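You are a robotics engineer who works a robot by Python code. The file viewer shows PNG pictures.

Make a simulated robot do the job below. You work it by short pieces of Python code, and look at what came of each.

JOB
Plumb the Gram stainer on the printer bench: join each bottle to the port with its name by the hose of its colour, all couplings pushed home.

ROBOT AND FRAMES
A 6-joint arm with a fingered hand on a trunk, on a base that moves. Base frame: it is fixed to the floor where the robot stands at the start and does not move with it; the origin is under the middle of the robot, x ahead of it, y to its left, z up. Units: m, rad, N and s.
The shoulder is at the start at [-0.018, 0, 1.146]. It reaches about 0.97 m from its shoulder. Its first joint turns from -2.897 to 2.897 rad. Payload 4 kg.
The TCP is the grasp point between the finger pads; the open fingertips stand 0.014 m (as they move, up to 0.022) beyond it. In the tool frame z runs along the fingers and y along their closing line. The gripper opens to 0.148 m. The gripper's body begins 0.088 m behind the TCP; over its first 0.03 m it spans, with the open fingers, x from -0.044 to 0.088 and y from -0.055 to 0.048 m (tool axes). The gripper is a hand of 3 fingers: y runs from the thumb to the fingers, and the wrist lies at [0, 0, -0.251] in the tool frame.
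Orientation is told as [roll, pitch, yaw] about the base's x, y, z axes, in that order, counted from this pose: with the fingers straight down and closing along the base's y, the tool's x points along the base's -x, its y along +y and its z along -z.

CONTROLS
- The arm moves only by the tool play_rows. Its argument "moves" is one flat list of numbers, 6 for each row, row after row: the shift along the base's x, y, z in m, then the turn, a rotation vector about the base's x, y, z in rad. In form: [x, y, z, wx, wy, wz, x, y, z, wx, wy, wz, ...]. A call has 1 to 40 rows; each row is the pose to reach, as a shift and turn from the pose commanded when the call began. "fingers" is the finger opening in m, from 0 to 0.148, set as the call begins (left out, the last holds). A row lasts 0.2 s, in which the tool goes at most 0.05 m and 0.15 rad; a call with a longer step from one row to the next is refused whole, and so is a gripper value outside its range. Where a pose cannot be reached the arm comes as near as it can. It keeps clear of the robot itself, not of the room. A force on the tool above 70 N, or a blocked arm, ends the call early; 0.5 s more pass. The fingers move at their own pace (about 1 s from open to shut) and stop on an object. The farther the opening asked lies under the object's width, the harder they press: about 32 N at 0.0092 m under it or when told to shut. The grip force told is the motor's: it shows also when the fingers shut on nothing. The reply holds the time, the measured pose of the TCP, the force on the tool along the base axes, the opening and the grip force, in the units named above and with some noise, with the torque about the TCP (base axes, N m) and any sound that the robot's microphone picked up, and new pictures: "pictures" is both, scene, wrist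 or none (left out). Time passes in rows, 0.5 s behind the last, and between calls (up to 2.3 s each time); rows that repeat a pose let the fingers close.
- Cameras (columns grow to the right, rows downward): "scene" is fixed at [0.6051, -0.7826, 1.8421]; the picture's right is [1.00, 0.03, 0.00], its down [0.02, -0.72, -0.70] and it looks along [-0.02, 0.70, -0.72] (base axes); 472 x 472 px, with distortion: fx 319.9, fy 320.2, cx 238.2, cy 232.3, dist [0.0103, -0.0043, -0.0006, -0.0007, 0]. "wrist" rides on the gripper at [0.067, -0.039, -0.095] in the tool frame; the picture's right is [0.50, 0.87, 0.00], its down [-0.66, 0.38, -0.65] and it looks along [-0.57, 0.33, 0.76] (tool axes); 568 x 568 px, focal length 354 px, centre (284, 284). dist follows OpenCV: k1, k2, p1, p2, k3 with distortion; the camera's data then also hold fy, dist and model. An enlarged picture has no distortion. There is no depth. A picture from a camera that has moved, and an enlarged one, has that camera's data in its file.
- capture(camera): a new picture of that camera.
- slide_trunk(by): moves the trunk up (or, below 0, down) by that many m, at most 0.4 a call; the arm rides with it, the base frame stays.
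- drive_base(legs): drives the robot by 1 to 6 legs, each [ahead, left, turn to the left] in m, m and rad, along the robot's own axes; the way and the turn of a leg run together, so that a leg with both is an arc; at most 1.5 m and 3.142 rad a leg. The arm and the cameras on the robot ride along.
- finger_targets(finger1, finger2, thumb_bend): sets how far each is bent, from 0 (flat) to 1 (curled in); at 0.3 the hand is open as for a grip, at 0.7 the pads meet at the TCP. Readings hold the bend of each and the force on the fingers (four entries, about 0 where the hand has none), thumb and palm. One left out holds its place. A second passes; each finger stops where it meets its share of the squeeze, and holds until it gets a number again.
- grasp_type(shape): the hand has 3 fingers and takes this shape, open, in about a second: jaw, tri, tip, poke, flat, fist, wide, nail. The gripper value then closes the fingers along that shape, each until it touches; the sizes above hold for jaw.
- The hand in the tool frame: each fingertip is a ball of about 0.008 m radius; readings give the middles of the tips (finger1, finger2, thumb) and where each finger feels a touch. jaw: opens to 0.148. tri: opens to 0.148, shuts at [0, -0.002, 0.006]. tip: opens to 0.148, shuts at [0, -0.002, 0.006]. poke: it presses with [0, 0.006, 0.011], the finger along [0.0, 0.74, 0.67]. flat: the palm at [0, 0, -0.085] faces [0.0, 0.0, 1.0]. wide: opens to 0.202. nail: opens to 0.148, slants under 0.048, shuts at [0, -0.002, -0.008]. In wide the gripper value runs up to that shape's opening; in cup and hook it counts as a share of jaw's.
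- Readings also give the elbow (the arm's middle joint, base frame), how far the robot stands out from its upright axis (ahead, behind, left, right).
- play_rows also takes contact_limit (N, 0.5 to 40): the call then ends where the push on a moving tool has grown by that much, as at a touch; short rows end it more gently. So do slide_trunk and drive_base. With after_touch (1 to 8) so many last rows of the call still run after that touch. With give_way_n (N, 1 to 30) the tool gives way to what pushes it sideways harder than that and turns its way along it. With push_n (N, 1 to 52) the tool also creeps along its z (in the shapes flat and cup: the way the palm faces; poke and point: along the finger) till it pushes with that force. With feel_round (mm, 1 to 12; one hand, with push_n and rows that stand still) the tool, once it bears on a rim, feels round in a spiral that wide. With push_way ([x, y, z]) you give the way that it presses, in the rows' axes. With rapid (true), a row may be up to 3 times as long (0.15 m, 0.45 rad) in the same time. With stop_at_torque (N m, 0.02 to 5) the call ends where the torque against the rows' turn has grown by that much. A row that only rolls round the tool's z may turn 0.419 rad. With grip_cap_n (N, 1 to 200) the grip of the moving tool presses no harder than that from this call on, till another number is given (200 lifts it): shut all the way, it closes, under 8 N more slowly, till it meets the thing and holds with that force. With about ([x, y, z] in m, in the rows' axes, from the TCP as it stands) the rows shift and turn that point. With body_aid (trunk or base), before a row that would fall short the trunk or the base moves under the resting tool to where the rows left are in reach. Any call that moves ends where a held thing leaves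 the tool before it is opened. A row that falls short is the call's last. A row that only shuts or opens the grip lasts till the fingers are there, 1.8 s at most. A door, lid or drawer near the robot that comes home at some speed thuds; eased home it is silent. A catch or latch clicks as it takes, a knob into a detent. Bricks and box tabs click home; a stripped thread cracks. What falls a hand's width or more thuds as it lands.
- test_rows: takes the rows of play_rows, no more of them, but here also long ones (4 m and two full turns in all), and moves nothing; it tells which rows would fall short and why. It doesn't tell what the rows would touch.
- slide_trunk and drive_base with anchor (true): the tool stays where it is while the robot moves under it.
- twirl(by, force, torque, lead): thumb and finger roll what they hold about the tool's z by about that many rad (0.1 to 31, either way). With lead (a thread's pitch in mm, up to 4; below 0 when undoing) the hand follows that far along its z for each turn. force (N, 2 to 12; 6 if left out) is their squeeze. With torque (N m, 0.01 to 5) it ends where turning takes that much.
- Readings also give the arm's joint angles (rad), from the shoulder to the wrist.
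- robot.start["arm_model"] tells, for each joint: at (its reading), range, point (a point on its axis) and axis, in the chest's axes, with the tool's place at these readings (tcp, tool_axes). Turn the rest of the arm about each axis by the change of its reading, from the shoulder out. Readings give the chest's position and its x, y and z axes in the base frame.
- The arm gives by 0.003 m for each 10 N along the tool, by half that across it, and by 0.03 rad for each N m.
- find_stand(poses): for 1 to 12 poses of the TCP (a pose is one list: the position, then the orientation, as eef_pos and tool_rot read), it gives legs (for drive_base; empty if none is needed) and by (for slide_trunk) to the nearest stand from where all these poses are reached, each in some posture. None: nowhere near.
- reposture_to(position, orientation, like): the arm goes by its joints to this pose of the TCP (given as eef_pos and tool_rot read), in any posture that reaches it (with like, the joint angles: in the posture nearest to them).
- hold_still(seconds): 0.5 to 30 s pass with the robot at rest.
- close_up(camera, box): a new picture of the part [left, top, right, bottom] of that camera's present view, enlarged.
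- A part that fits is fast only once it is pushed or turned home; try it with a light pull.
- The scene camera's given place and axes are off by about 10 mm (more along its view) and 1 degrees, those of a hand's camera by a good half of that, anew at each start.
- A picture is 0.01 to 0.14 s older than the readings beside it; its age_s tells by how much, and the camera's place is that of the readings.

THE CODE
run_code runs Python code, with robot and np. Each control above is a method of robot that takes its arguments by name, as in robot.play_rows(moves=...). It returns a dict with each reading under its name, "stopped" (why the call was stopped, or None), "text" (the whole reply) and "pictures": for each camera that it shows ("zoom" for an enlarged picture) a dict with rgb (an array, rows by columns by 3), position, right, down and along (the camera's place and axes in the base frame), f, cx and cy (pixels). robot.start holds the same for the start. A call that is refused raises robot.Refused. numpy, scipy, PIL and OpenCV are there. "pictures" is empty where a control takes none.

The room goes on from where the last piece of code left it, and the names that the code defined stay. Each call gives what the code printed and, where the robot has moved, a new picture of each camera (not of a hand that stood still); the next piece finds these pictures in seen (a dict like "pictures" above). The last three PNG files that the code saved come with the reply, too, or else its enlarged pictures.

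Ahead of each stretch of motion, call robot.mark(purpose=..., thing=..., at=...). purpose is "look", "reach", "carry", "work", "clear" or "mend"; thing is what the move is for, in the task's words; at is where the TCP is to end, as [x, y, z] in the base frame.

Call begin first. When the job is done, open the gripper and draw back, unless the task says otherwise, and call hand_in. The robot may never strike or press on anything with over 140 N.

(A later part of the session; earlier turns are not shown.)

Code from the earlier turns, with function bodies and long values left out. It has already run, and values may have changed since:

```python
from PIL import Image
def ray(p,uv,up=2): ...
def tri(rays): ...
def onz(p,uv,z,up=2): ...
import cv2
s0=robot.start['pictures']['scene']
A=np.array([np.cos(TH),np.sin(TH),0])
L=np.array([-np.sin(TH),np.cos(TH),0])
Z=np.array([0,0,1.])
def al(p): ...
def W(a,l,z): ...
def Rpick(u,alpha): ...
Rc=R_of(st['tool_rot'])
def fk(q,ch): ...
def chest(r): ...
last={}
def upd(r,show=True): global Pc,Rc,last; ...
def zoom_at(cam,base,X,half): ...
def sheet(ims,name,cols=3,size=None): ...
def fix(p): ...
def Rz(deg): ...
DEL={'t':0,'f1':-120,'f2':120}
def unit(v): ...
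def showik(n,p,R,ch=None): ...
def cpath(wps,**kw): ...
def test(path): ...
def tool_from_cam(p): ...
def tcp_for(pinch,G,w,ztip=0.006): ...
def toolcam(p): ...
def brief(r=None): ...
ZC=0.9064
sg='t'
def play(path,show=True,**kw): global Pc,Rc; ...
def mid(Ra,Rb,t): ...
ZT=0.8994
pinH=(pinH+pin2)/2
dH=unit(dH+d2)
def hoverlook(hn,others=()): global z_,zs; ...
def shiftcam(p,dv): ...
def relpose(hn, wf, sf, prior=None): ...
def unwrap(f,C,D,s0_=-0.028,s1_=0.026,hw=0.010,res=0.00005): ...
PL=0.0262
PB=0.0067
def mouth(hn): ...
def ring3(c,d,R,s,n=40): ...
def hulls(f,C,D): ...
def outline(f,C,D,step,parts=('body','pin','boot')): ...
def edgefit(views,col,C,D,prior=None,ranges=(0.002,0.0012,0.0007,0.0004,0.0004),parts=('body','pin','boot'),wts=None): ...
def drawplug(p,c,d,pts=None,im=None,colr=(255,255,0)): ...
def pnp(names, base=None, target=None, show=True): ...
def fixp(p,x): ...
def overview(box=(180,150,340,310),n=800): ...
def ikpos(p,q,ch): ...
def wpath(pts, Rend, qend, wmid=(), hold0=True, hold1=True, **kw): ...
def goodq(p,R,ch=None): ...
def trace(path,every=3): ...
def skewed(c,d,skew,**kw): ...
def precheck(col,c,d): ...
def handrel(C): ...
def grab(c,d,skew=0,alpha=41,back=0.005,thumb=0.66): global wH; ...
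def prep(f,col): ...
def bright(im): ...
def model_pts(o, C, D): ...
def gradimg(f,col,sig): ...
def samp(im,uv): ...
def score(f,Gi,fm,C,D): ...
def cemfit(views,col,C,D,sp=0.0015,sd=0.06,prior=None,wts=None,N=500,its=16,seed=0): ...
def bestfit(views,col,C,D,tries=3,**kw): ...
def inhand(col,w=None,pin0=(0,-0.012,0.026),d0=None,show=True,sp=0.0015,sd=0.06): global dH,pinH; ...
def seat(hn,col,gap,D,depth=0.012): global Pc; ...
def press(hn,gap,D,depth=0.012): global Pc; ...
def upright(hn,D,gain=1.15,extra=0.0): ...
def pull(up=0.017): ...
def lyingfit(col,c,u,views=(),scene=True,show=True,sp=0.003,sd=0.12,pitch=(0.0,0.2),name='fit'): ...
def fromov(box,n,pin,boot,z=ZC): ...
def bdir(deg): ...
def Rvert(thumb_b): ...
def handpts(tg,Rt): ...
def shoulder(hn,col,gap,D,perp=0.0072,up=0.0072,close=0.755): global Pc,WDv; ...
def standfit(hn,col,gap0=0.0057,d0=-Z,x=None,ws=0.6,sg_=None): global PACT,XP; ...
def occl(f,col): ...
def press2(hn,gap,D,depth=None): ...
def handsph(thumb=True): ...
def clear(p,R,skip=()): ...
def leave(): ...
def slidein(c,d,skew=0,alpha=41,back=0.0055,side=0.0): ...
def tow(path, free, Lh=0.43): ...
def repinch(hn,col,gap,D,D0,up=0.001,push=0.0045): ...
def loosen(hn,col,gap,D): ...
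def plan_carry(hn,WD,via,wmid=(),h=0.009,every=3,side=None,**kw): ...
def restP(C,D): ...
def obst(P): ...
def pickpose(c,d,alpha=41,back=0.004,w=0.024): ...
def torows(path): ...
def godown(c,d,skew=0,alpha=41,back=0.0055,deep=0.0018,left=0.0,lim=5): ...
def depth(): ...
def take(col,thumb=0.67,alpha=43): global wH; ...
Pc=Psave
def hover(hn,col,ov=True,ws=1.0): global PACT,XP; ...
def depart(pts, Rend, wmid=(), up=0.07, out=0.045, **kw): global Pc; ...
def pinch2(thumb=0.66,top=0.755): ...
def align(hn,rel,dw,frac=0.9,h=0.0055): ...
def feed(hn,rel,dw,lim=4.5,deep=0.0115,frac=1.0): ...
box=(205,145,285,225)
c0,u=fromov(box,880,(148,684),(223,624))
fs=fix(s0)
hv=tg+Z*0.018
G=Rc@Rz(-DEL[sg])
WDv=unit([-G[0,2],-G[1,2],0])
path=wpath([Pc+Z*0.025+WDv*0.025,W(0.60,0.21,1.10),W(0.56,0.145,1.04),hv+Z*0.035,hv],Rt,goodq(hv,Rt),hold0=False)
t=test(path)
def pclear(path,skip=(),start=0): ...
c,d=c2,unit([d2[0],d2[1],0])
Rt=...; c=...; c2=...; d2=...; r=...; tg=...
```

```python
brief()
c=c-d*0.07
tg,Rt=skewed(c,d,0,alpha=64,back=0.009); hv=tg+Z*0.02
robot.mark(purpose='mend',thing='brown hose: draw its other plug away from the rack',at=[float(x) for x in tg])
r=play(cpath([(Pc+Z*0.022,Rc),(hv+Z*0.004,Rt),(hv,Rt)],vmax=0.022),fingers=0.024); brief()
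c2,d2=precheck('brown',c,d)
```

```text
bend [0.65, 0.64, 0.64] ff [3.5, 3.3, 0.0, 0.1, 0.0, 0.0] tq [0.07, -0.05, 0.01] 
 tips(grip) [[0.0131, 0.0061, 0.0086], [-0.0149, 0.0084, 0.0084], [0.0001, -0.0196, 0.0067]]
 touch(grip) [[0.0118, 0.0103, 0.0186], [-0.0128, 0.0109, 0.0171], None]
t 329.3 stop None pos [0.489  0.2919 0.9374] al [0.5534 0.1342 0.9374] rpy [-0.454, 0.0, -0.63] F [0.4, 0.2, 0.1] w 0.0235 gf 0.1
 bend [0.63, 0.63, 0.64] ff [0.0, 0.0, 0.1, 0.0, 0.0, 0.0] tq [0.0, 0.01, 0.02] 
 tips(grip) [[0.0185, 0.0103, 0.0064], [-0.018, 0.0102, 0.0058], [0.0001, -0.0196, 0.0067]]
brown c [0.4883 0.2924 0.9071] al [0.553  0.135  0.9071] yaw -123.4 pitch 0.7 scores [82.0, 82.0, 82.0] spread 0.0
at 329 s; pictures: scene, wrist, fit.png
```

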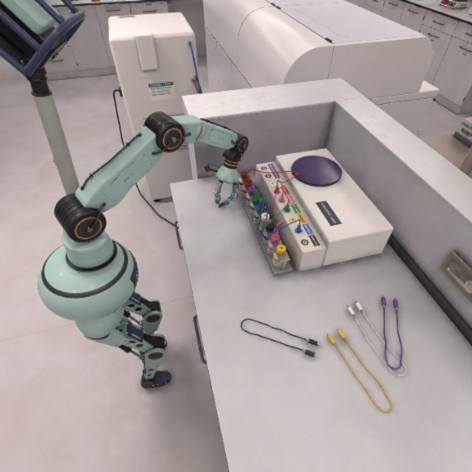

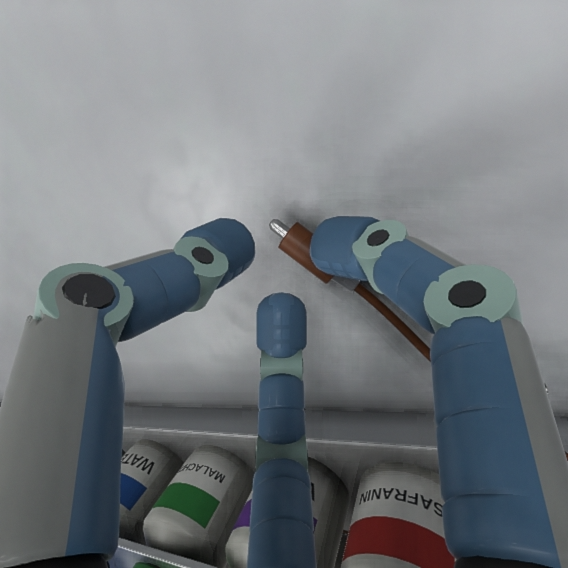

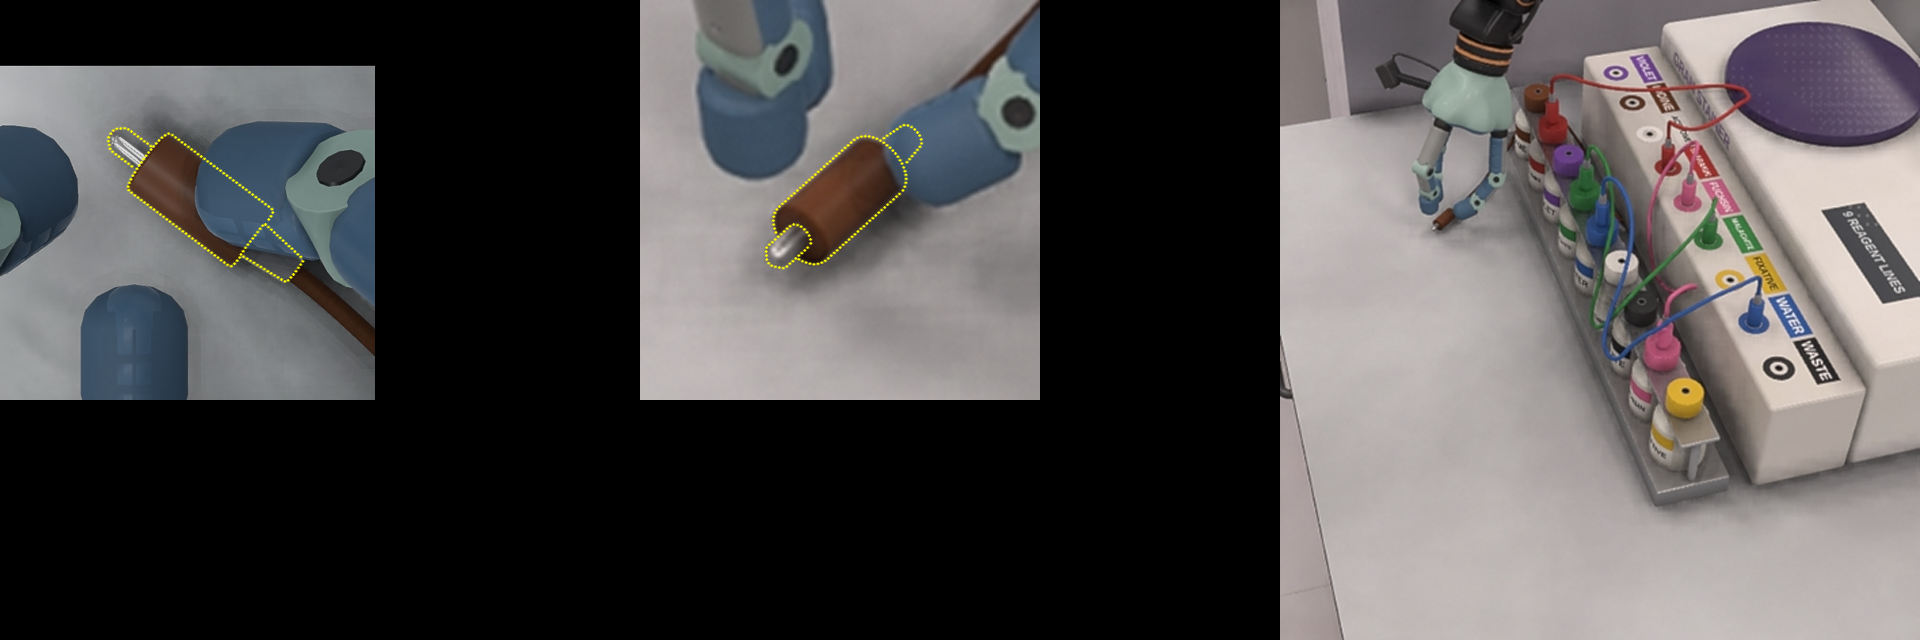

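```python
c,d=c2,unit([d2[0],d2[1],0])
tg,Rt=skewed(handrel(c),d,0,alpha=64,back=0.009); tg[2]=Pc[2]-0.0158
r=play(cpath([(tg+Z*0.01,Rt),(tg,Rt)],vmax=0.007),contact_limit=3); print(r['finger forces'])
ok=take('brown',0.64,64); print(ok)
```

```text
cmd-cam [ 0.2 -0.8  0.8] cmd-eef [-0.1 -1.3  1.1]
t 330.5 stop None pos [0.4862 0.2891 0.9203] al [0.5499 0.1324 0.9203] rpy [-0.455, 0.004, -0.585] F [0.6, 0.1, -0.4] w 0.0232 gf 0.0
[0.1, 0.0, 0.0, 0.0, 0.0, 0.0]
step 1 [4.0, 4.4] [0.0119, -0.0115]
t 332.6 stop None pos [0.4863 0.2892 0.9204] al [0.5501 0.1325 0.9204] rpy [-0.454, 0.0, -0.586] F [-0.6, 0.1, -0.4] w 0.0116 gf 4.3
 bend [0.67, 0.68, 0.64] ff [4.2, 4.5, 0.0, 0.1, 0.0, 0.1] tq [-0.01, 0.0, 0.03] 
 tips(grip) [[0.0119, 0.004, 0.0085], [-0.0115, 0.0035, 0.0071], [-0.0002, -0.0192, 0.0059]]
 touch(grip) [[0.0073, 0.0055, 0.0094], [-0.0062, 0.0049, 0.01], None]
  ['mean force: [0.01, 0.42, 0.29]']
in hand: pin [ 0.0014 -0.012   0.022 ] d [ 0.0171 -0.8683  0.4957] alpha 60.3 scores [40.0, 40.0, 40.0] spread 0.0
tips above the axis (mm) [3.8 5.3] from the rear [12.4 11.8]
True
at 333 s; pictures: scene, wrist, fit.png
```

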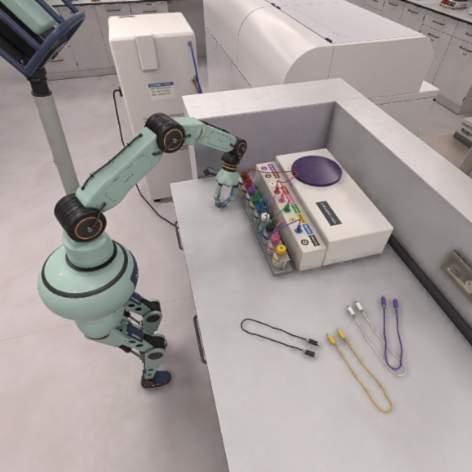

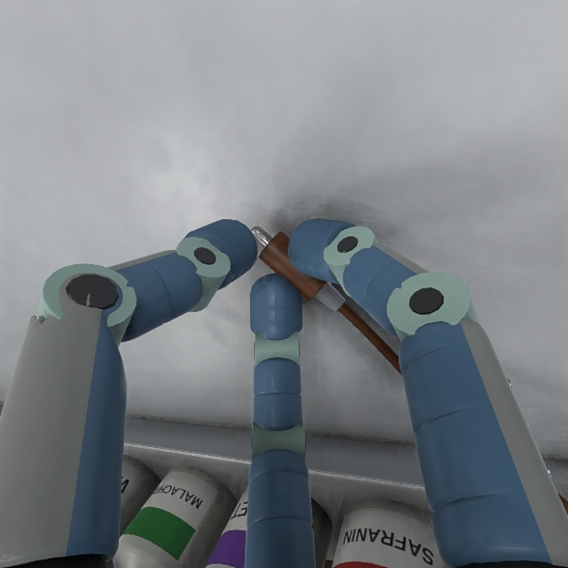

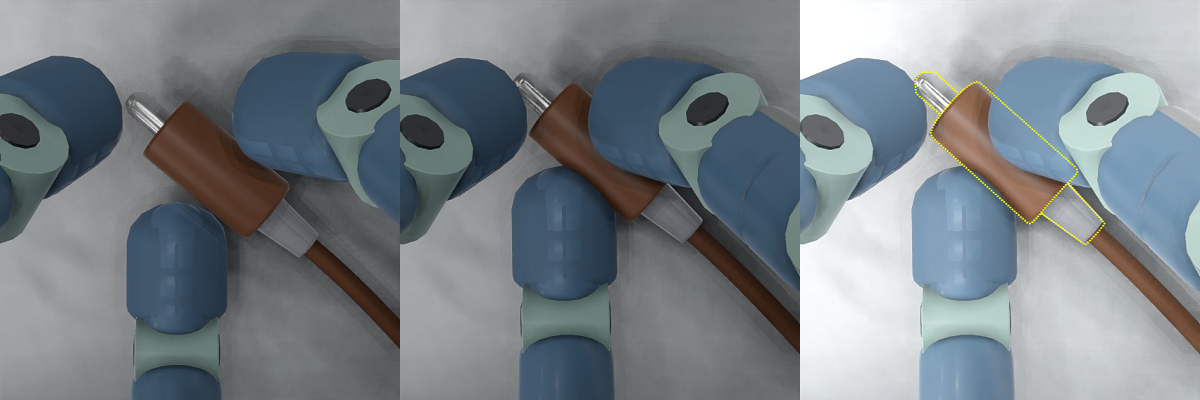

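```python
e=Pc+d*0.07; robot.mark(purpose='mend',thing='brown hose plug: draw it away from the rack',at=[float(x) for x in e])
r=play(cpath([(Pc+d*0.01+Z*0.002,Rc),(e-d*0.01+Z*0.002,Rc),(e,Rc)],vmax=0.015)); print(r['finger forces'])
if not r['stopped']:
    Pt,Rt_=tool_from_cam(robot.capture(camera='wrist')['pictures']['wrist']); c=Pt+Rt_@(pinH-dH*(PL/2+PB)); c[2]=ZC
    tg,Rt=skewed(c,d,0,alpha=42,back=0.0055); hv=tg+Z*0.018; print(clear(tg,Rt))
    robot.mark(purpose='reach',thing='brown hose plug',at=[float(x) for x in tg])
    r=play([(Pc+Z*0.001,Rc)]+cpath([(Pc+Z*0.016,Rc),(hv,Rt)],vmax=0.012),fingers=0.024); brief()
    c2,d2=precheck('brown',c,d)
```

```text
t 334.2 stop None pos [0.4484 0.2322 0.9227] al [0.497  0.0892 0.9227] rpy [-0.45, -0.002, -0.585] F [1.9, 1.8, 3.6] w 0.0103 gf 5.2
[4.7, 4.7, 0.0, 0.1, 0.0, 0.0]
[(24, 'b_red', [0.0, 0.0, -0.25]), (32, 'b_brown_cap', [0.0, 0.0, -0.25]), (41, 'b_red_cap', [-0.01, 0.01, -0.18])]
t 335.9 stop None pos [0.4506 0.2358 0.9388] al [0.5002 0.092  0.9388] rpy [-0.839, 0.001, -0.588] F [-1.3, -0.6, 0.4] w 0.0236 gf 0.0
 bend [0.63, 0.63, 0.64] ff [0.0, 0.1, 0.0, 0.1, 0.0, 0.0] tq [0.0, 0.0, -0.01] 
 tips(grip) [[0.0186, 0.0093, 0.0064], [-0.0179, 0.0101, 0.0065], [0.0005, -0.0196, 0.0066]]
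brown c [0.4408 0.248  0.9068] al [0.4944 0.1066 0.9068] yaw -128.6 pitch -2.3 scores [21.8, 21.7, 21.7] spread 0.2
at 336 s; pictures: scene, wrist, fit.png
```

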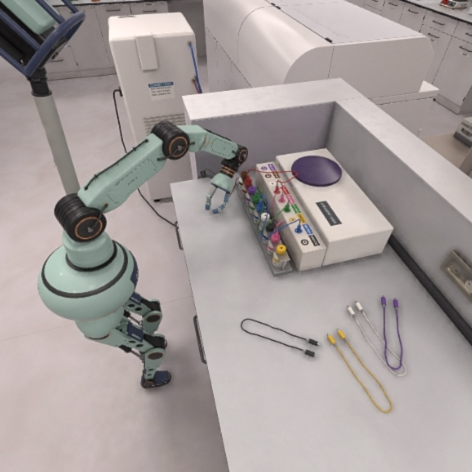

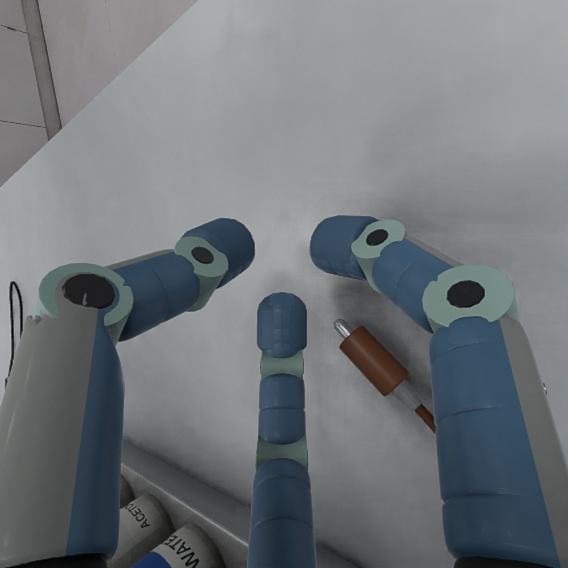

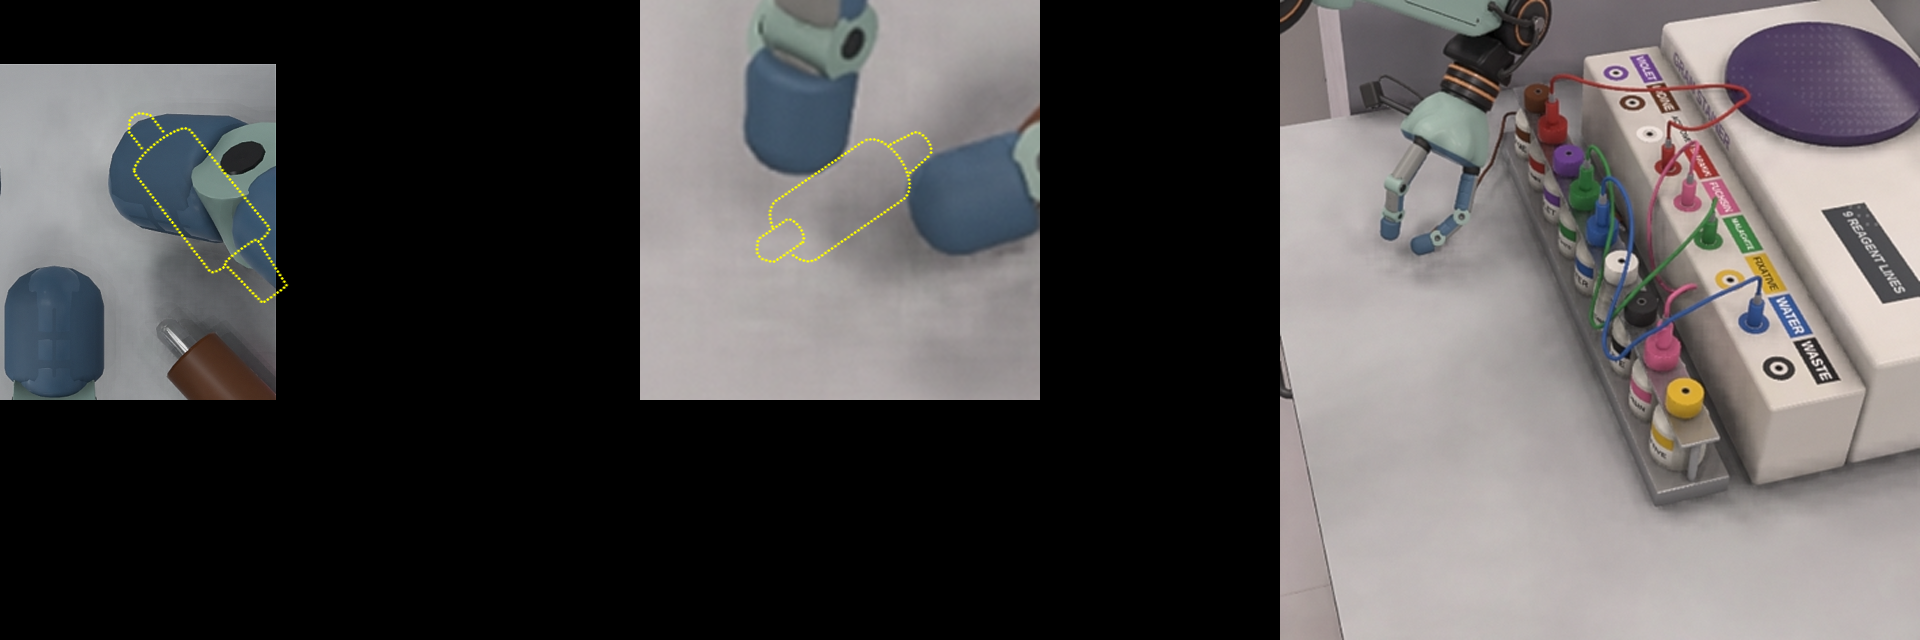

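```python
w=robot.capture(camera='wrist')['pictures']['wrist']; fw=fix(w)
p1,p2=onz(fw,(338,324),ZC,1),onz(fw,(418,405),ZC,1); c0=p1*0.54+p2*0.46
z_=zoom_at('wrist',fw,c0,90); c,d=lyingfit('brown',c0,unit(p1-p2),[z_],scene=False,pitch=(0,0.03))
for alpha in (42,45,47):
  for sk in (0,5):
    tg,Rt=skewed(c,d,sk,alpha=alpha,back=0.0055); wr=tg-0.251*Rt[:,2]; print(alpha,sk,clear(tg,Rt),np.round(al(wr),3)); showik('',tg,Rt)
```

```text
brown c [0.4803 0.2625 0.9054] al [0.5364 0.1087 0.9054] yaw -117.3 pitch 0.5 scores [53.1, 53.1, 53.1] spread 0.0
42 0 [(17, 'plate', [-0.02, 0.02, -0.12]), (18, 'b_brown_cap', [-0.01, 0.01, -0.18]), (18, 'base', [-0.06, 0.03, -0.04])] [0.67  0.244 1.09 ]
 [([-0.49, 1.16, 0.83, -0.28, 1.86, -0.26], True), ([-0.49, 1.16, 0.83, 2.87, -1.86, 2.88], False)]
42 5 [(18, 'base', [-0.06, 0.03, -0.04]), (22, 'plate', [-0.02, 0.02, -0.12]), (22, 'b_brown_cap', [-0.01, 0.01, -0.18])] [0.658 0.255 1.09 ]
 [([-0.51, 1.14, 0.87, -0.32, 1.82, -0.31], True), ([-0.51, 1.14, 0.87, 2.82, -1.82, 2.84], True)]
45 0 [(19, 'base', [-0.06, 0.03, -0.04]), (21, 'plate', [-0.02, 0.02, -0.12]), (27, 'b_brown_cap', [-0.01, 0.01, -0.18])] [0.663 0.238 1.099]
 [([-0.49, 1.11, 0.91, -0.26, 1.78, -0.25], True), ([-0.49, 1.11, 0.91, 2.88, -1.78, 2.89], False)]
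45 5 [(19, 'base', [-0.06, 0.03, -0.04]), (26, 'plate', [-0.03, 0.03, -0.1]), (30, 'b_brown_cap', [-0.01, 0.01, -0.15])] [0.652 0.248 1.099]
 [([-0.51, 1.09, 0.95, -0.31, 1.75, -0.3], True), ([-0.51, 1.09, 0.95, 2.83, -1.75, 2.84], True)]
47 0 [(20, 'base', [-0.06, 0.03, -0.04]), (24, 'plate', [-0.03, 0.03, -0.1]), (29, 'b_red_cap', [-0.02, 0.02, -0.12])] [0.658 0.233 1.105]
 [([-0.48, 1.07, 0.96, -0.25, 1.73, -0.24], True), ([-0.48, 1.07, 0.96, 2.89, -1.73, 2.9], False)]
47 5 [(20, 'base', [-0.06, 0.03, -0.04]), (28, 'plate', [-0.03, 0.03, -0.1]), (35, 'b_brown_cap', [-0.01, 0.01, -0.15])] [0.647 0.242 1.105]
 [([-0.5, 1.06, 1.0, -0.3, 1.69, -0.29], True), ([-0.5, 1.06, 1.0, 2.84, -1.69, 2.85], True)]
at 336 s; pictures: fit.png
```

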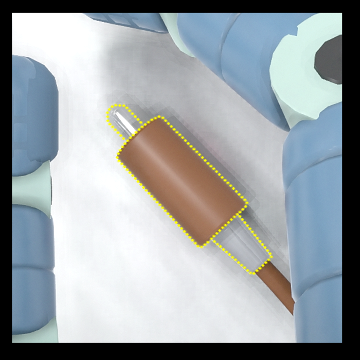

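```python
d=unit([d[0],d[1],0]); c[2]=ZC
tg,Rt=skewed(c,d,0,alpha=42,back=0.0055); hv=tg+Z*0.018
robot.mark(purpose='reach',thing='brown hose plug',at=[float(x) for x in tg])
r=play(cpath([(0.5*(Pc+hv)+Z*0.003,mid(Rc,Rt,0.5)),(hv,Rt)],vmax=0.015))
c2,d2=precheck('brown',c,d)
def touchdown(c,d,skew=0,alpha=42,back=0.0055,left=0.0,want=1.5):
    d=unit([d[0],d[1],0]); godown(c,d,skew,alpha,back=back,deep=0.0022,left=left,lim=4.5)
    for k in range(2):
        f=np.mean(last['finger forces'][:2])
        if abs(f-want)<0.45: break
        r=play([(Pc-Z*np.clip((want-f)*0.0014,-0.002,0.002),Rc)],show=False); print(' preload',r['finger forces'][:2],r['force'])
    return np.mean(last['finger forces'][:2])>0.9
if np.linalg.norm(c2-c)<0.004:
    c,d=c2,d2; ok=touchdown(c,d); print(ok); brief(); c3,d3=precheck('brown',c,d)
```

```text
t 337.2 stop None pos [0.4824 0.2674 0.9365] al [0.5399 0.1128 0.9365] rpy [-0.836, 0.002, -0.479] F [-1.1, -0.6, 0.0] w 0.0236 gf 0.0
brown c [0.4799 0.2622 0.9066] al [0.536  0.1086 0.9066] yaw -117.7 pitch 0.3 scores [104.5, 104.5, 104.5] spread 0.0
cmd-cam [ 0.9 -0.1  1.4] cmd-eef [ 0.3 -0.1  1.6]
down by [  0.6  -0.4 -19.7]
t 338.8 stop None pos [0.4822 0.2682 0.9195] al [0.5399 0.1136 0.9195] rpy [-0.837, 0.0, -0.487] F [1.1, 0.8, 2.9] w 0.0239 gf 0.0
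 ff [1.4, 1.5, 0.1, 0.0, 0.0, 0.0] left [0. 0. 0.]
True
 bend [0.64, 0.64, 0.64] ff [1.4, 1.5, 0.1, 0.0, 0.0, 0.0] tq [0.05, -0.05, 0.01] 
 tips(grip) [[0.0165, 0.0087, 0.0066], [-0.0178, 0.01, 0.0061], [0.0005, -0.0196, 0.0066]]
 touch(grip) [[0.0193, 0.0151, 0.0112], [-0.0202, 0.0147, 0.0114], None]
brown c [0.48   0.2623 0.9069] al [0.5361 0.1086 0.9069] yaw -117.8 pitch 0.2 scores [95.6, 95.6, 95.6] spread 0.0
at 339 s; pictures: scene, wrist, fit.png
```

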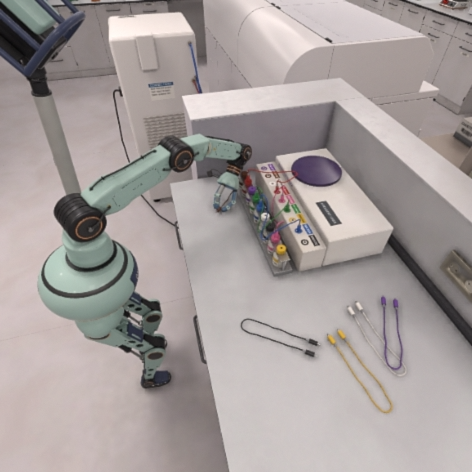

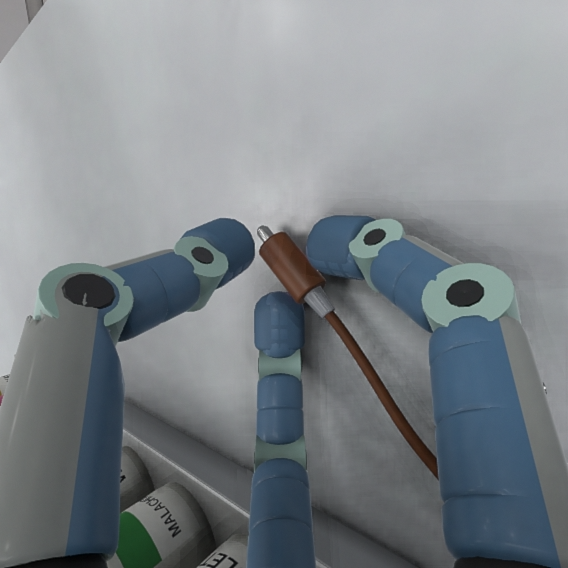

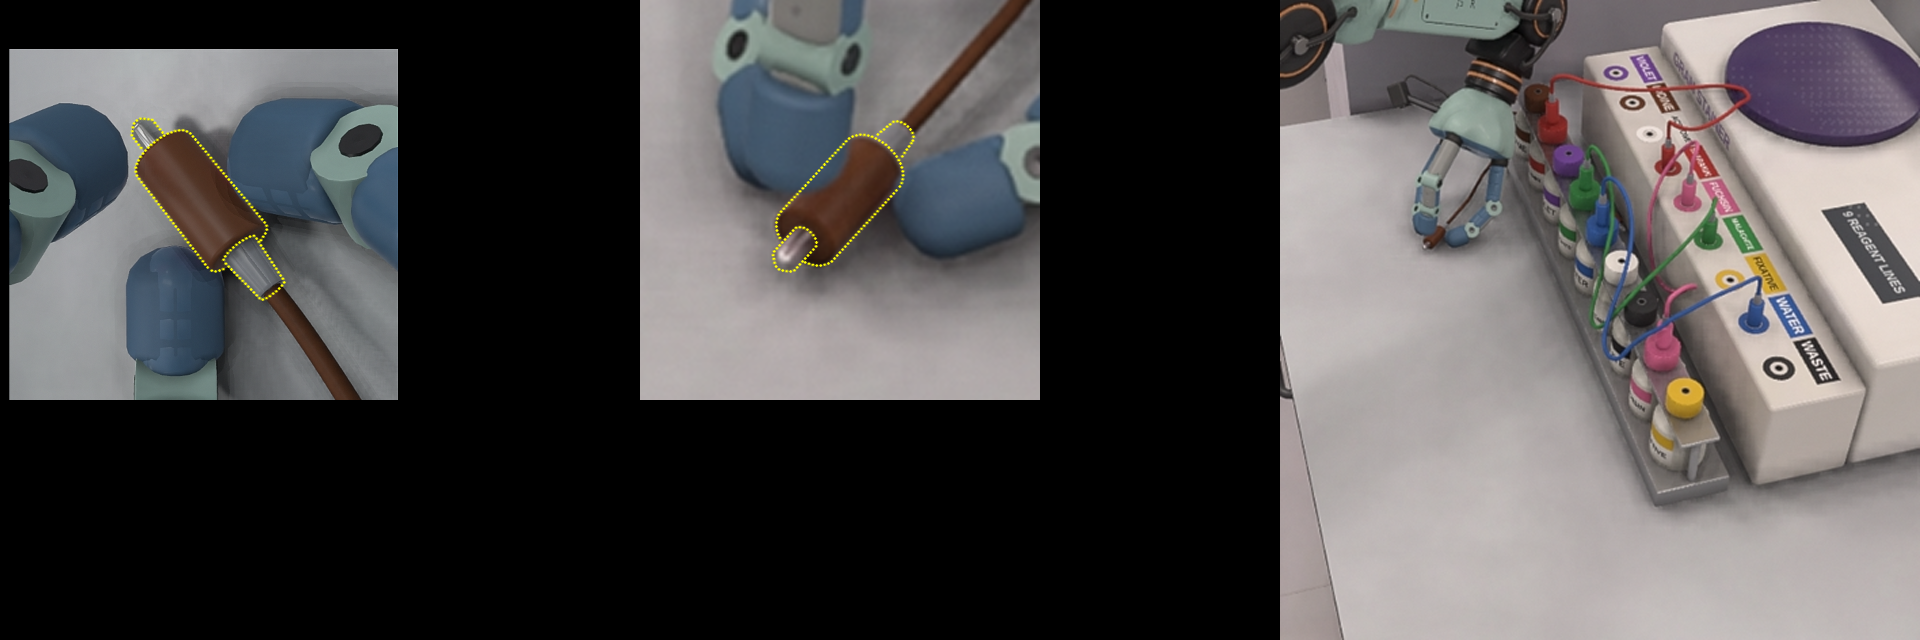

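```python
ok=take('brown',0.665,42); print(ok)
top=W(0.70,0.275,1.44)
for wq in ((-0.3,0.9,0.3),(-0.4,0.6,0.5),(-0.3,1.2,0.3)):
    q=np.array(last['joint angles']); q[4:]=wq; q,e=ikpos(top,q,chest(last)); Rtop=fk(q,chest(last))[1]; print(np.round(q,2),round(e,4),'boot dir',np.round(al(-Rtop@dH),2),'tool z',np.round(al(Rtop[:,2]),2))
```

```text
step 1 [2.6, 2.9] [0.0144, -0.0142]
t 341.1 stop None pos [0.482  0.2683 0.9181] al [0.5398 0.1138 0.9181] rpy [-0.837, 0.001, -0.486] F [0.0, -0.3, -0.7] w 0.0081 gf 6.5
 bend [0.67, 0.67, 0.66] ff [6.2, 6.5, 0.1, 0.0, 0.1, 0.0] tq [-0.01, -0.01, 0.0] 
 tips(grip) [[0.0114, 0.0045, 0.0061], [-0.0118, 0.0038, 0.0059], [-0.0003, -0.0151, 0.006]]
 touch(grip) [[0.0066, 0.0057, 0.0066], [-0.0069, 0.0051, 0.007], None]
  ['mean force: [-0.16, 0.06, 1.12]']
in hand: pin [ 0.0001 -0.0124  0.0264] d [ 0.0008 -0.6911  0.7227] alpha 43.7 scores [48.9, 48.8, 48.8] spread 0.1
tips above the axis (mm) [1.8 2.5] from the rear [6.6 6.9]
True
[-0.62  0.38  0.    0.85 -0.3   0.9   0.3 ] 0.0 boot dir [-0.17 -0.08  0.98] tool z [ 0.76  0.29 -0.58]
[-0.61  0.27  0.    1.12 -0.4   0.6   0.5 ] 0.0 boot dir [-0.28 -0.2   0.94] tool z [ 0.82  0.34 -0.45]
[-0.63  0.54  0.    0.51 -0.3   1.2   0.3 ] 0.0 boot dir [-0.07 -0.04  1.  ] tool z [ 0.71  0.22 -0.67]
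at 341 s; pictures: scene, wrist, fit.png
```

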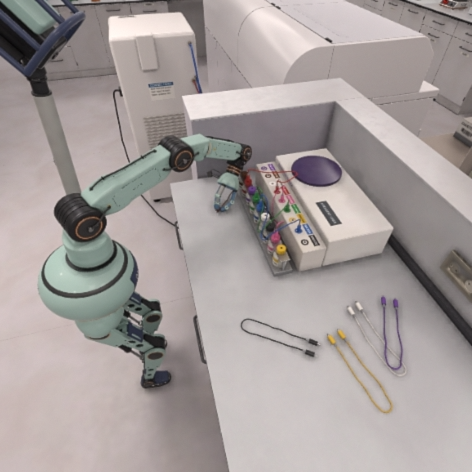

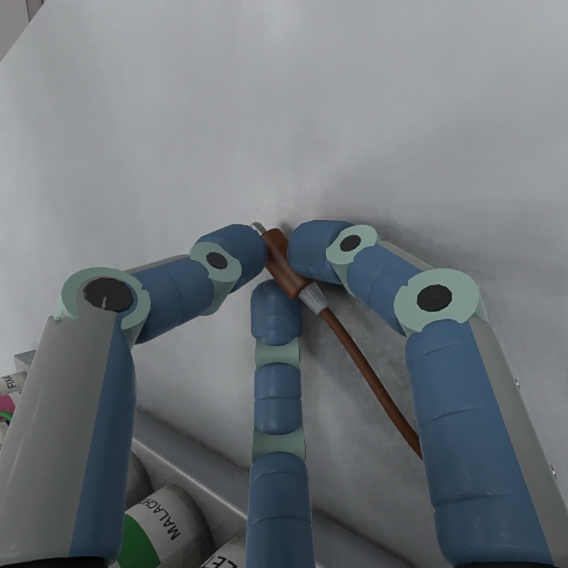

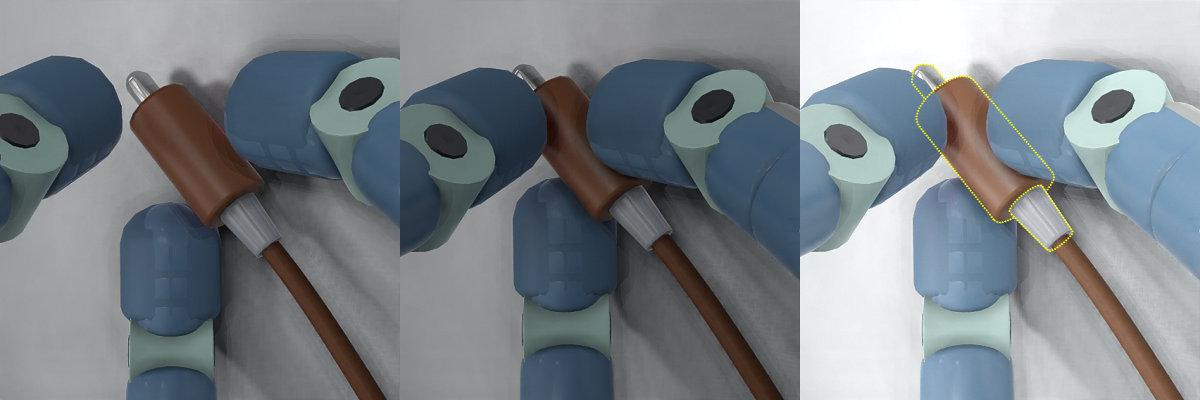

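```python
q=np.array(last['joint angles']); q[4:]=(-0.35,0.85,0.35); q,e=ikpos(top,q,chest(last)); Rtop=fk(q,chest(last))[1]
path=[(Pc+Z*0.004,Rc)]+wpath([Pc+Z*0.08,W(0.56,0.18,1.12),W(0.63,0.275,1.22),W(0.705,0.28,1.29),top],Rtop,q,vmax=0.032,hold0=False); trace(path,3); t=test(path); m=pclear(path,start=1)
if 'every row' in t and m>18:
    robot.mark(purpose='mend',thing='brown hose: lift its fallen plug out from behind the rack',at=[float(x) for x in top])
    r=play(path); brief()
    sheet([overview((170,30,350,210),900)],'a',1)
```

```text
0 [0.541 0.112 0.922] wr [0.67 0.24 1.09] [-0.49  1.17  0.81 -0.28  1.88 -0.26] 
3 [0.543 0.121 0.995] wr [0.63 0.24 1.2 ] [-0.52  0.85  1.13 -0.29  1.63 -0.11] 
6 [0.554 0.157 1.079] wr [0.56 0.23 1.32] [-0.58  0.56  1.34 -0.31  1.37  0.04] 
9 [0.582 0.209 1.15 ] wr [0.52 0.24 1.39] [-0.64  0.42  1.36 -0.33  1.16  0.17] 
12 [0.627 0.261 1.212] wr [0.52 0.25 1.44] [-0.66  0.4   1.26 -0.34  1.    0.26] 
15 [0.684 0.278 1.281] wr [0.53 0.23 1.48] [-0.63  0.42  1.11 -0.35  0.89  0.33] 
18 [0.7   0.277 1.372] wr [0.52 0.22 1.54] [-0.62  0.38  1.   -0.35  0.85  0.35] 
21 [0.7   0.275 1.44 ] wr [0.5  0.2  1.58] [-0.63  0.36  0.91 -0.35  0.85  0.35] 
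22 rows: every row is in reach
least room [((21, 'plate', [-0.03, 0.03, -0.1]), 1), ((33, 'plate', [-0.06, 0.03, -0.04]), 2), ((36, 'wall', [0.06, 0.03, -0.04]), 13)]
t 343.7 stop stopped in row 11: the held thing left the tool; the commanded pose is now the measured one pos [0.4906 0.3559 1.1325] al [0.5739 0.1949 1.1325] rpy [0.072, -0.233, -0.695] F [0.1, 0.2, 0.5] w 0.0055 gf 0.0
 bend [0.71, 0.71, 0.66] ff [0.0, 0.1, 0.0, 0.0, 0.0, 0.1] tq [0.03, 0.03, 0.03] 
 tips(grip) [[0.0067, 0.0045, 0.0037], [-0.0059, 0.0038, 0.0039], [-0.0003, -0.0151, 0.006]]
  ['heard: thud', 'stopped in row 11: the held thing left the tool; the commanded pose is now the measured one']
at 344 s; pictures: scene, wrist, a.png
```

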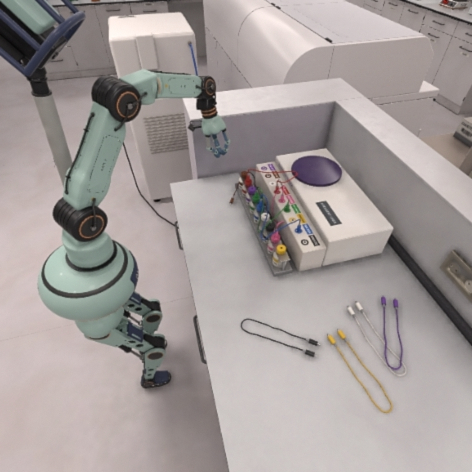

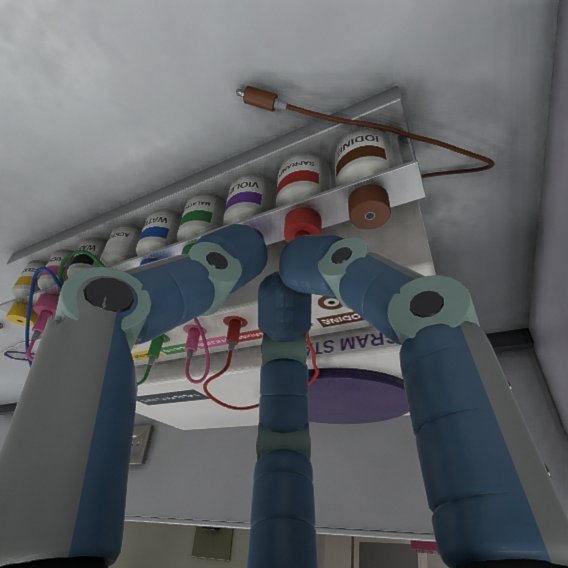

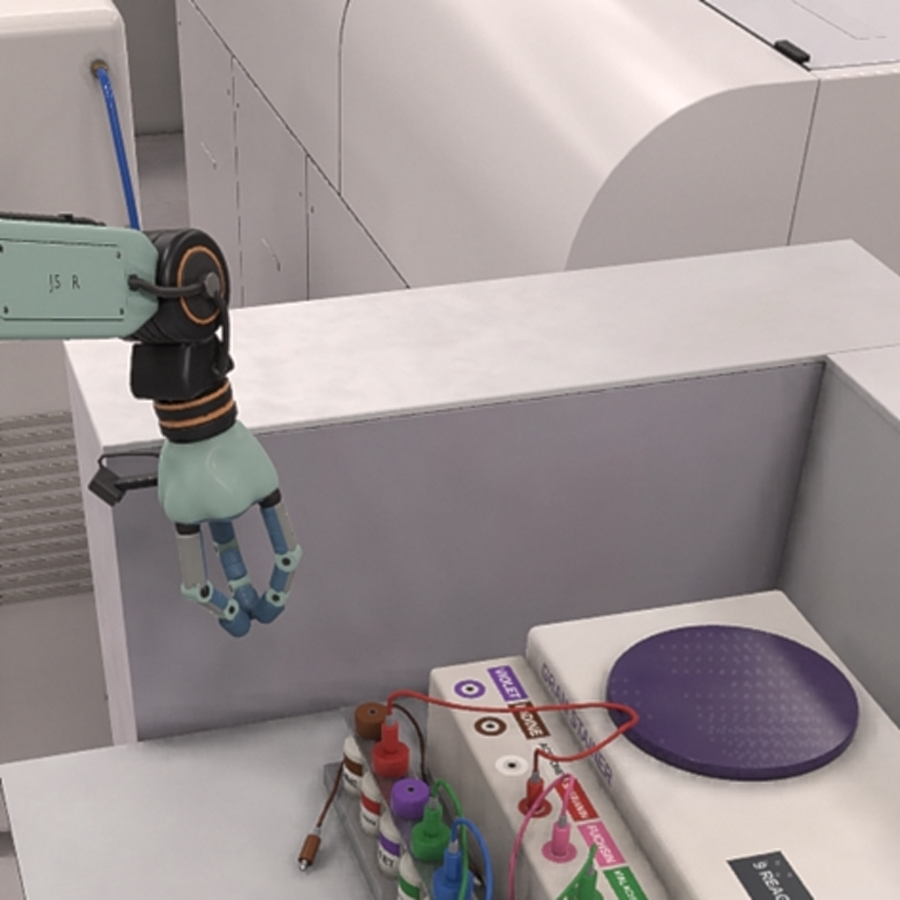

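```python
z=robot.close_up(camera='wrist',box=[220,20,520,320])['pictures']['zoom']
sheet([overview((225,160,285,220),840),cv2.resize(bright(z['rgb']),(840,840))],'a',2)
```

```text
at 345 s; pictures: a.png
```

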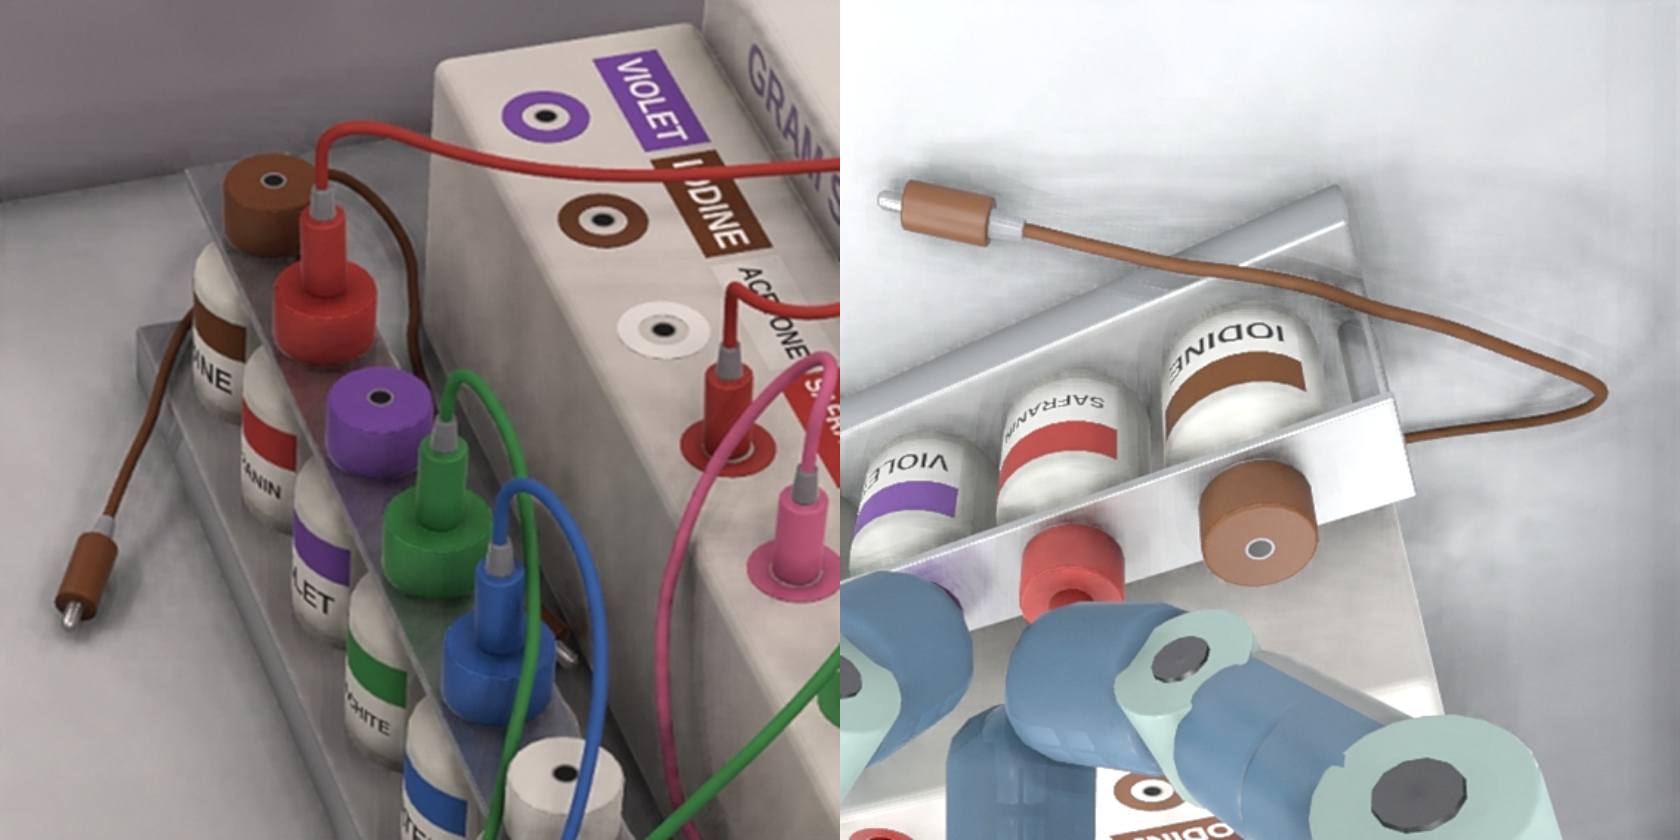

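```python
w=robot.capture(camera='wrist')['pictures']['wrist']; fw=fix(w)
p1,p2=onz(fw,(237,92),ZC,1),onz(fw,(287,105),ZC+0.004,1); c0=p1*0.54+p2*0.46
z_=zoom_at('wrist',fw,c0,50); c,d=lyingfit('brown',c0,unit(p1-p2),[z_],pitch=(0.1,0.15))
X,e=tri([ray(fw,(494,163),1),ray(fix(s0),(225+300/14,160+175/14),1)]); print('loop tip ~',al(X),e)
u=unit([d[0],d[1],0]); nin=np.cross(Z,u); print('toward the rack az',np.degrees(np.arctan2(nin@L,nin@A)))
tip=c-u*0.001+nin*0.0185; print('finger at',al(tip))
```

```text
brown c [0.5317 0.3145 0.9106] al [0.601  0.1432 0.9106] yaw -104.7 pitch 13.5 scores [92.4, 92.4, 92.4] spread 0.0
loop tip ~ [0.7208 0.3055 0.9356] [0.004954944991999049, 0.004954944991998689]
toward the rack az -31.929243627487374
finger at [0.6172 0.1343 0.9106]
at 345 s; pictures: fit.png
```

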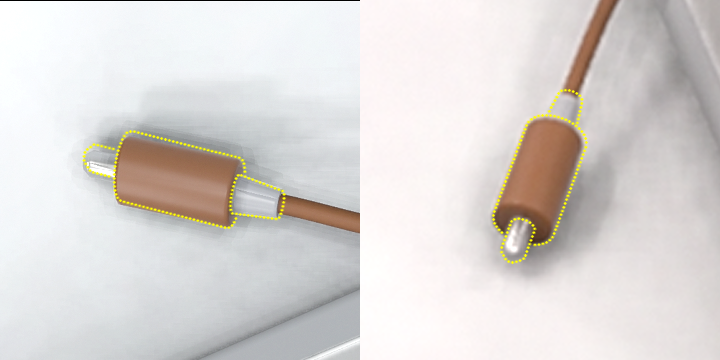

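```python
ur=-u; Gr=Rpick(ur,47); pp=np.array([c[0],c[1],ZT+0.0093])+u*0.0
tg=tcp_for(pp,Gr,0.024); Rt=Gr; hv=tg+Z*0.022; print(clear(tg,Rt)); showik('',tg,Rt)
path=wpath([W(0.565,0.17,1.12),hv+Z*0.06-A*0.01,hv],Rt,goodq(hv,Rt),hold0=False); trace(path,3); t=test(path); m=pclear(path)
if 'every row' in t and m>8:
    robot.mark(purpose='mend',thing='brown hose: take its front plug from the pin side',at=[float(x) for x in tg])
    r=play(path,fingers=0.024); brief()
    w_=robot.close_up(camera='wrist',box=[194,170,394,370])['pictures']['zoom']
    c,d=lyingfit('brown',c,d,[w_],pitch=(0.23,0.1))
```

```text
[(12, 'base', [0.05, 0.03, -0.03]), (18, 'b_violet_cap', [0.07, -0.04, -0.1]), (26, 'plate', [0.06, 0.03, -0.04])]
 [([-0.18, 0.62, 1.98, 1.77, 0.53, 0.64], True), ([-0.18, 0.62, 1.98, -1.37, -0.53, -2.5], True)]
0 [0.574 0.194 1.132] wr [0.53 0.22 1.38] [-0.6   0.43  1.39 -0.28  1.18  0.15] 
3 [0.572 0.187 1.127] wr [0.55 0.16 1.38] [-0.48  0.38  1.45  0.    1.09  0.23] 
6 [0.571 0.18  1.12 ] wr [0.56 0.1  1.36] [-0.37  0.35  1.55  0.27  1.    0.31] 
9 [0.571 0.174 1.109] wr [0.55 0.06 1.33] [-0.28  0.33  1.67  0.54  0.91  0.39] 
12 [0.572 0.167 1.095] wr [0.54 0.02 1.3 ] [-0.22  0.32  1.79  0.81  0.82  0.47] 
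15 [0.576 0.161 1.073] wr [ 0.52 -0.    1.26] [-0.17  0.33  1.9   1.07  0.73  0.55] 
18 [0.583 0.154 1.041] wr [ 0.51 -0.01  1.22] [-0.16  0.37  1.99  1.35  0.64  0.63] 
21 [0.595 0.148 0.986] wr [ 0.5  -0.    1.16] [-0.17  0.47  2.03  1.63  0.55  0.71] 
23 [0.603 0.146 0.942] wr [0.51 0.   1.13] [-0.18  0.57  1.99  1.7   0.52  0.73] 
24 rows: every row is in reach
least room [((18, 'base', [0.03, 0.02, -0.01]), 23), ((27, 'plate', [0.06, 0.03, -0.04]), 22), ((31, 'plate', [0.06, 0.03, -0.04]), 21)]
t 349.8 stop None pos [0.5292 0.3177 0.9417] al [0.5995 0.147  0.9417] rpy [-0.759, -0.002, 2.889] F [0.3, 0.1, 0.0] w 0.0233 gf 0.0
 bend [0.63, 0.63, 0.64] ff [0.1, 0.0, 0.0, 0.0, 0.0, 0.0] tq [0.03, 0.0, 0.0] 
 tips(grip) [[0.0166, 0.0098, 0.0057], [-0.0169, 0.0095, 0.0063], [0.0003, -0.0206, 0.0063]]
brown c [0.531  0.3151 0.9089] al [0.6004 0.144  0.9089] yaw -102.7 pitch 8.9 scores [68.2, 68.1, 68.1] spread 0.0
at 350 s; pictures: scene, wrist, fit.png
```

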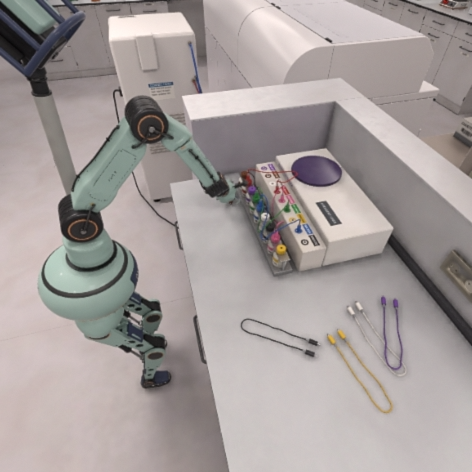

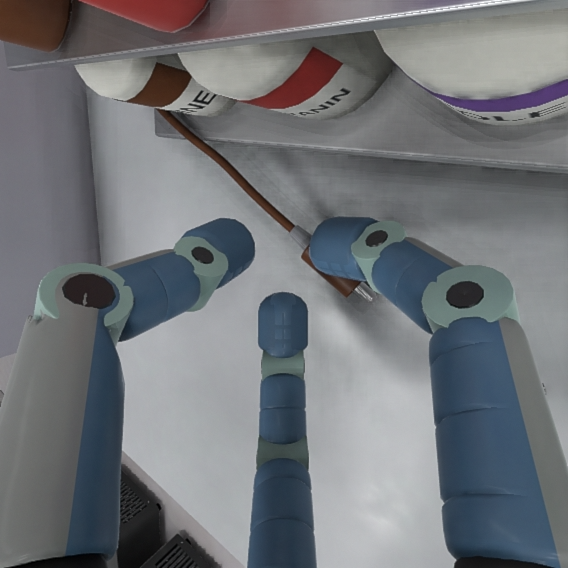

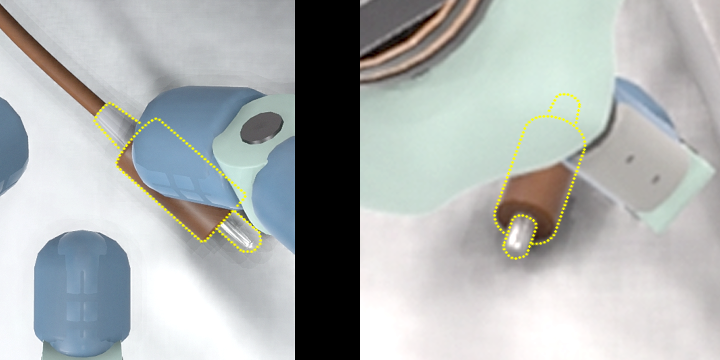

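```python
import inspect
print('Pc',Pc,'tg',tg,'c',c,'d',d,'sg',sg,DEL)
print(last['text'])
C,D=precheck('brown',c,d)
Image.fromarray(overview((130,120,400,390),1000)).save('ov.png')
```

```text
Pc [0.5326 0.3176 0.9419] tg [0.5326 0.3176 0.9199] c [0.531  0.3151 0.9089] d [-0.2179 -0.9635 -0.1553] sg t {'t': 0, 'f1': -120, 'f2': 120}
clock: 349.8
eef_pos: [0.5292, 0.3177, 0.9417]
tool_rot: [-0.759, -0.002, 2.889]
force: [0.3, 0.1, 0.0]
torque: [0.03, 0.0, 0.0]
width: 0.0233
gripper_force: 0.0
shape: jaw
bend: [0.63, 0.63, 0.64]
finger forces: [0.1, 0.0, 0.0, 0.0, 0.0, 0.0]
fingertips: [[0.0166, 0.0098, 0.0057], [-0.0169, 0.0095, 0.0063], [0.0003, -0.0206, 0.0063]]
joint angles: [-0.178, 0.565, 0.0, 1.993, 1.705, 0.529, 0.717]
elbow: [0.3199, 0.0609, 1.4123]
joints allow a turn about the tool's z of: [2.269, -3.665]
trunk travel left (down, up): [-0.293, 0.024]
robot x, y, heading: [0.0957, -0.0537, 0.298]
stands out: [0.579, 0.262, 0.351, 0.26]
chest position: [0.0532, -0.0639, 1.1502]
chest axes: [[0.951, 0.2891, -0.1093], [-0.2909, 0.9568, 0.0], [0.1046, 0.0318, 0.994]]
brown c [0.5308 0.3152 0.9085] al [0.6002 0.1442 0.9085] yaw -100.3 pitch 3.8 scores [68.5, 68.5, 66.3] spread 1.6
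at 350 s; pictures: fit.png, ov.png
```

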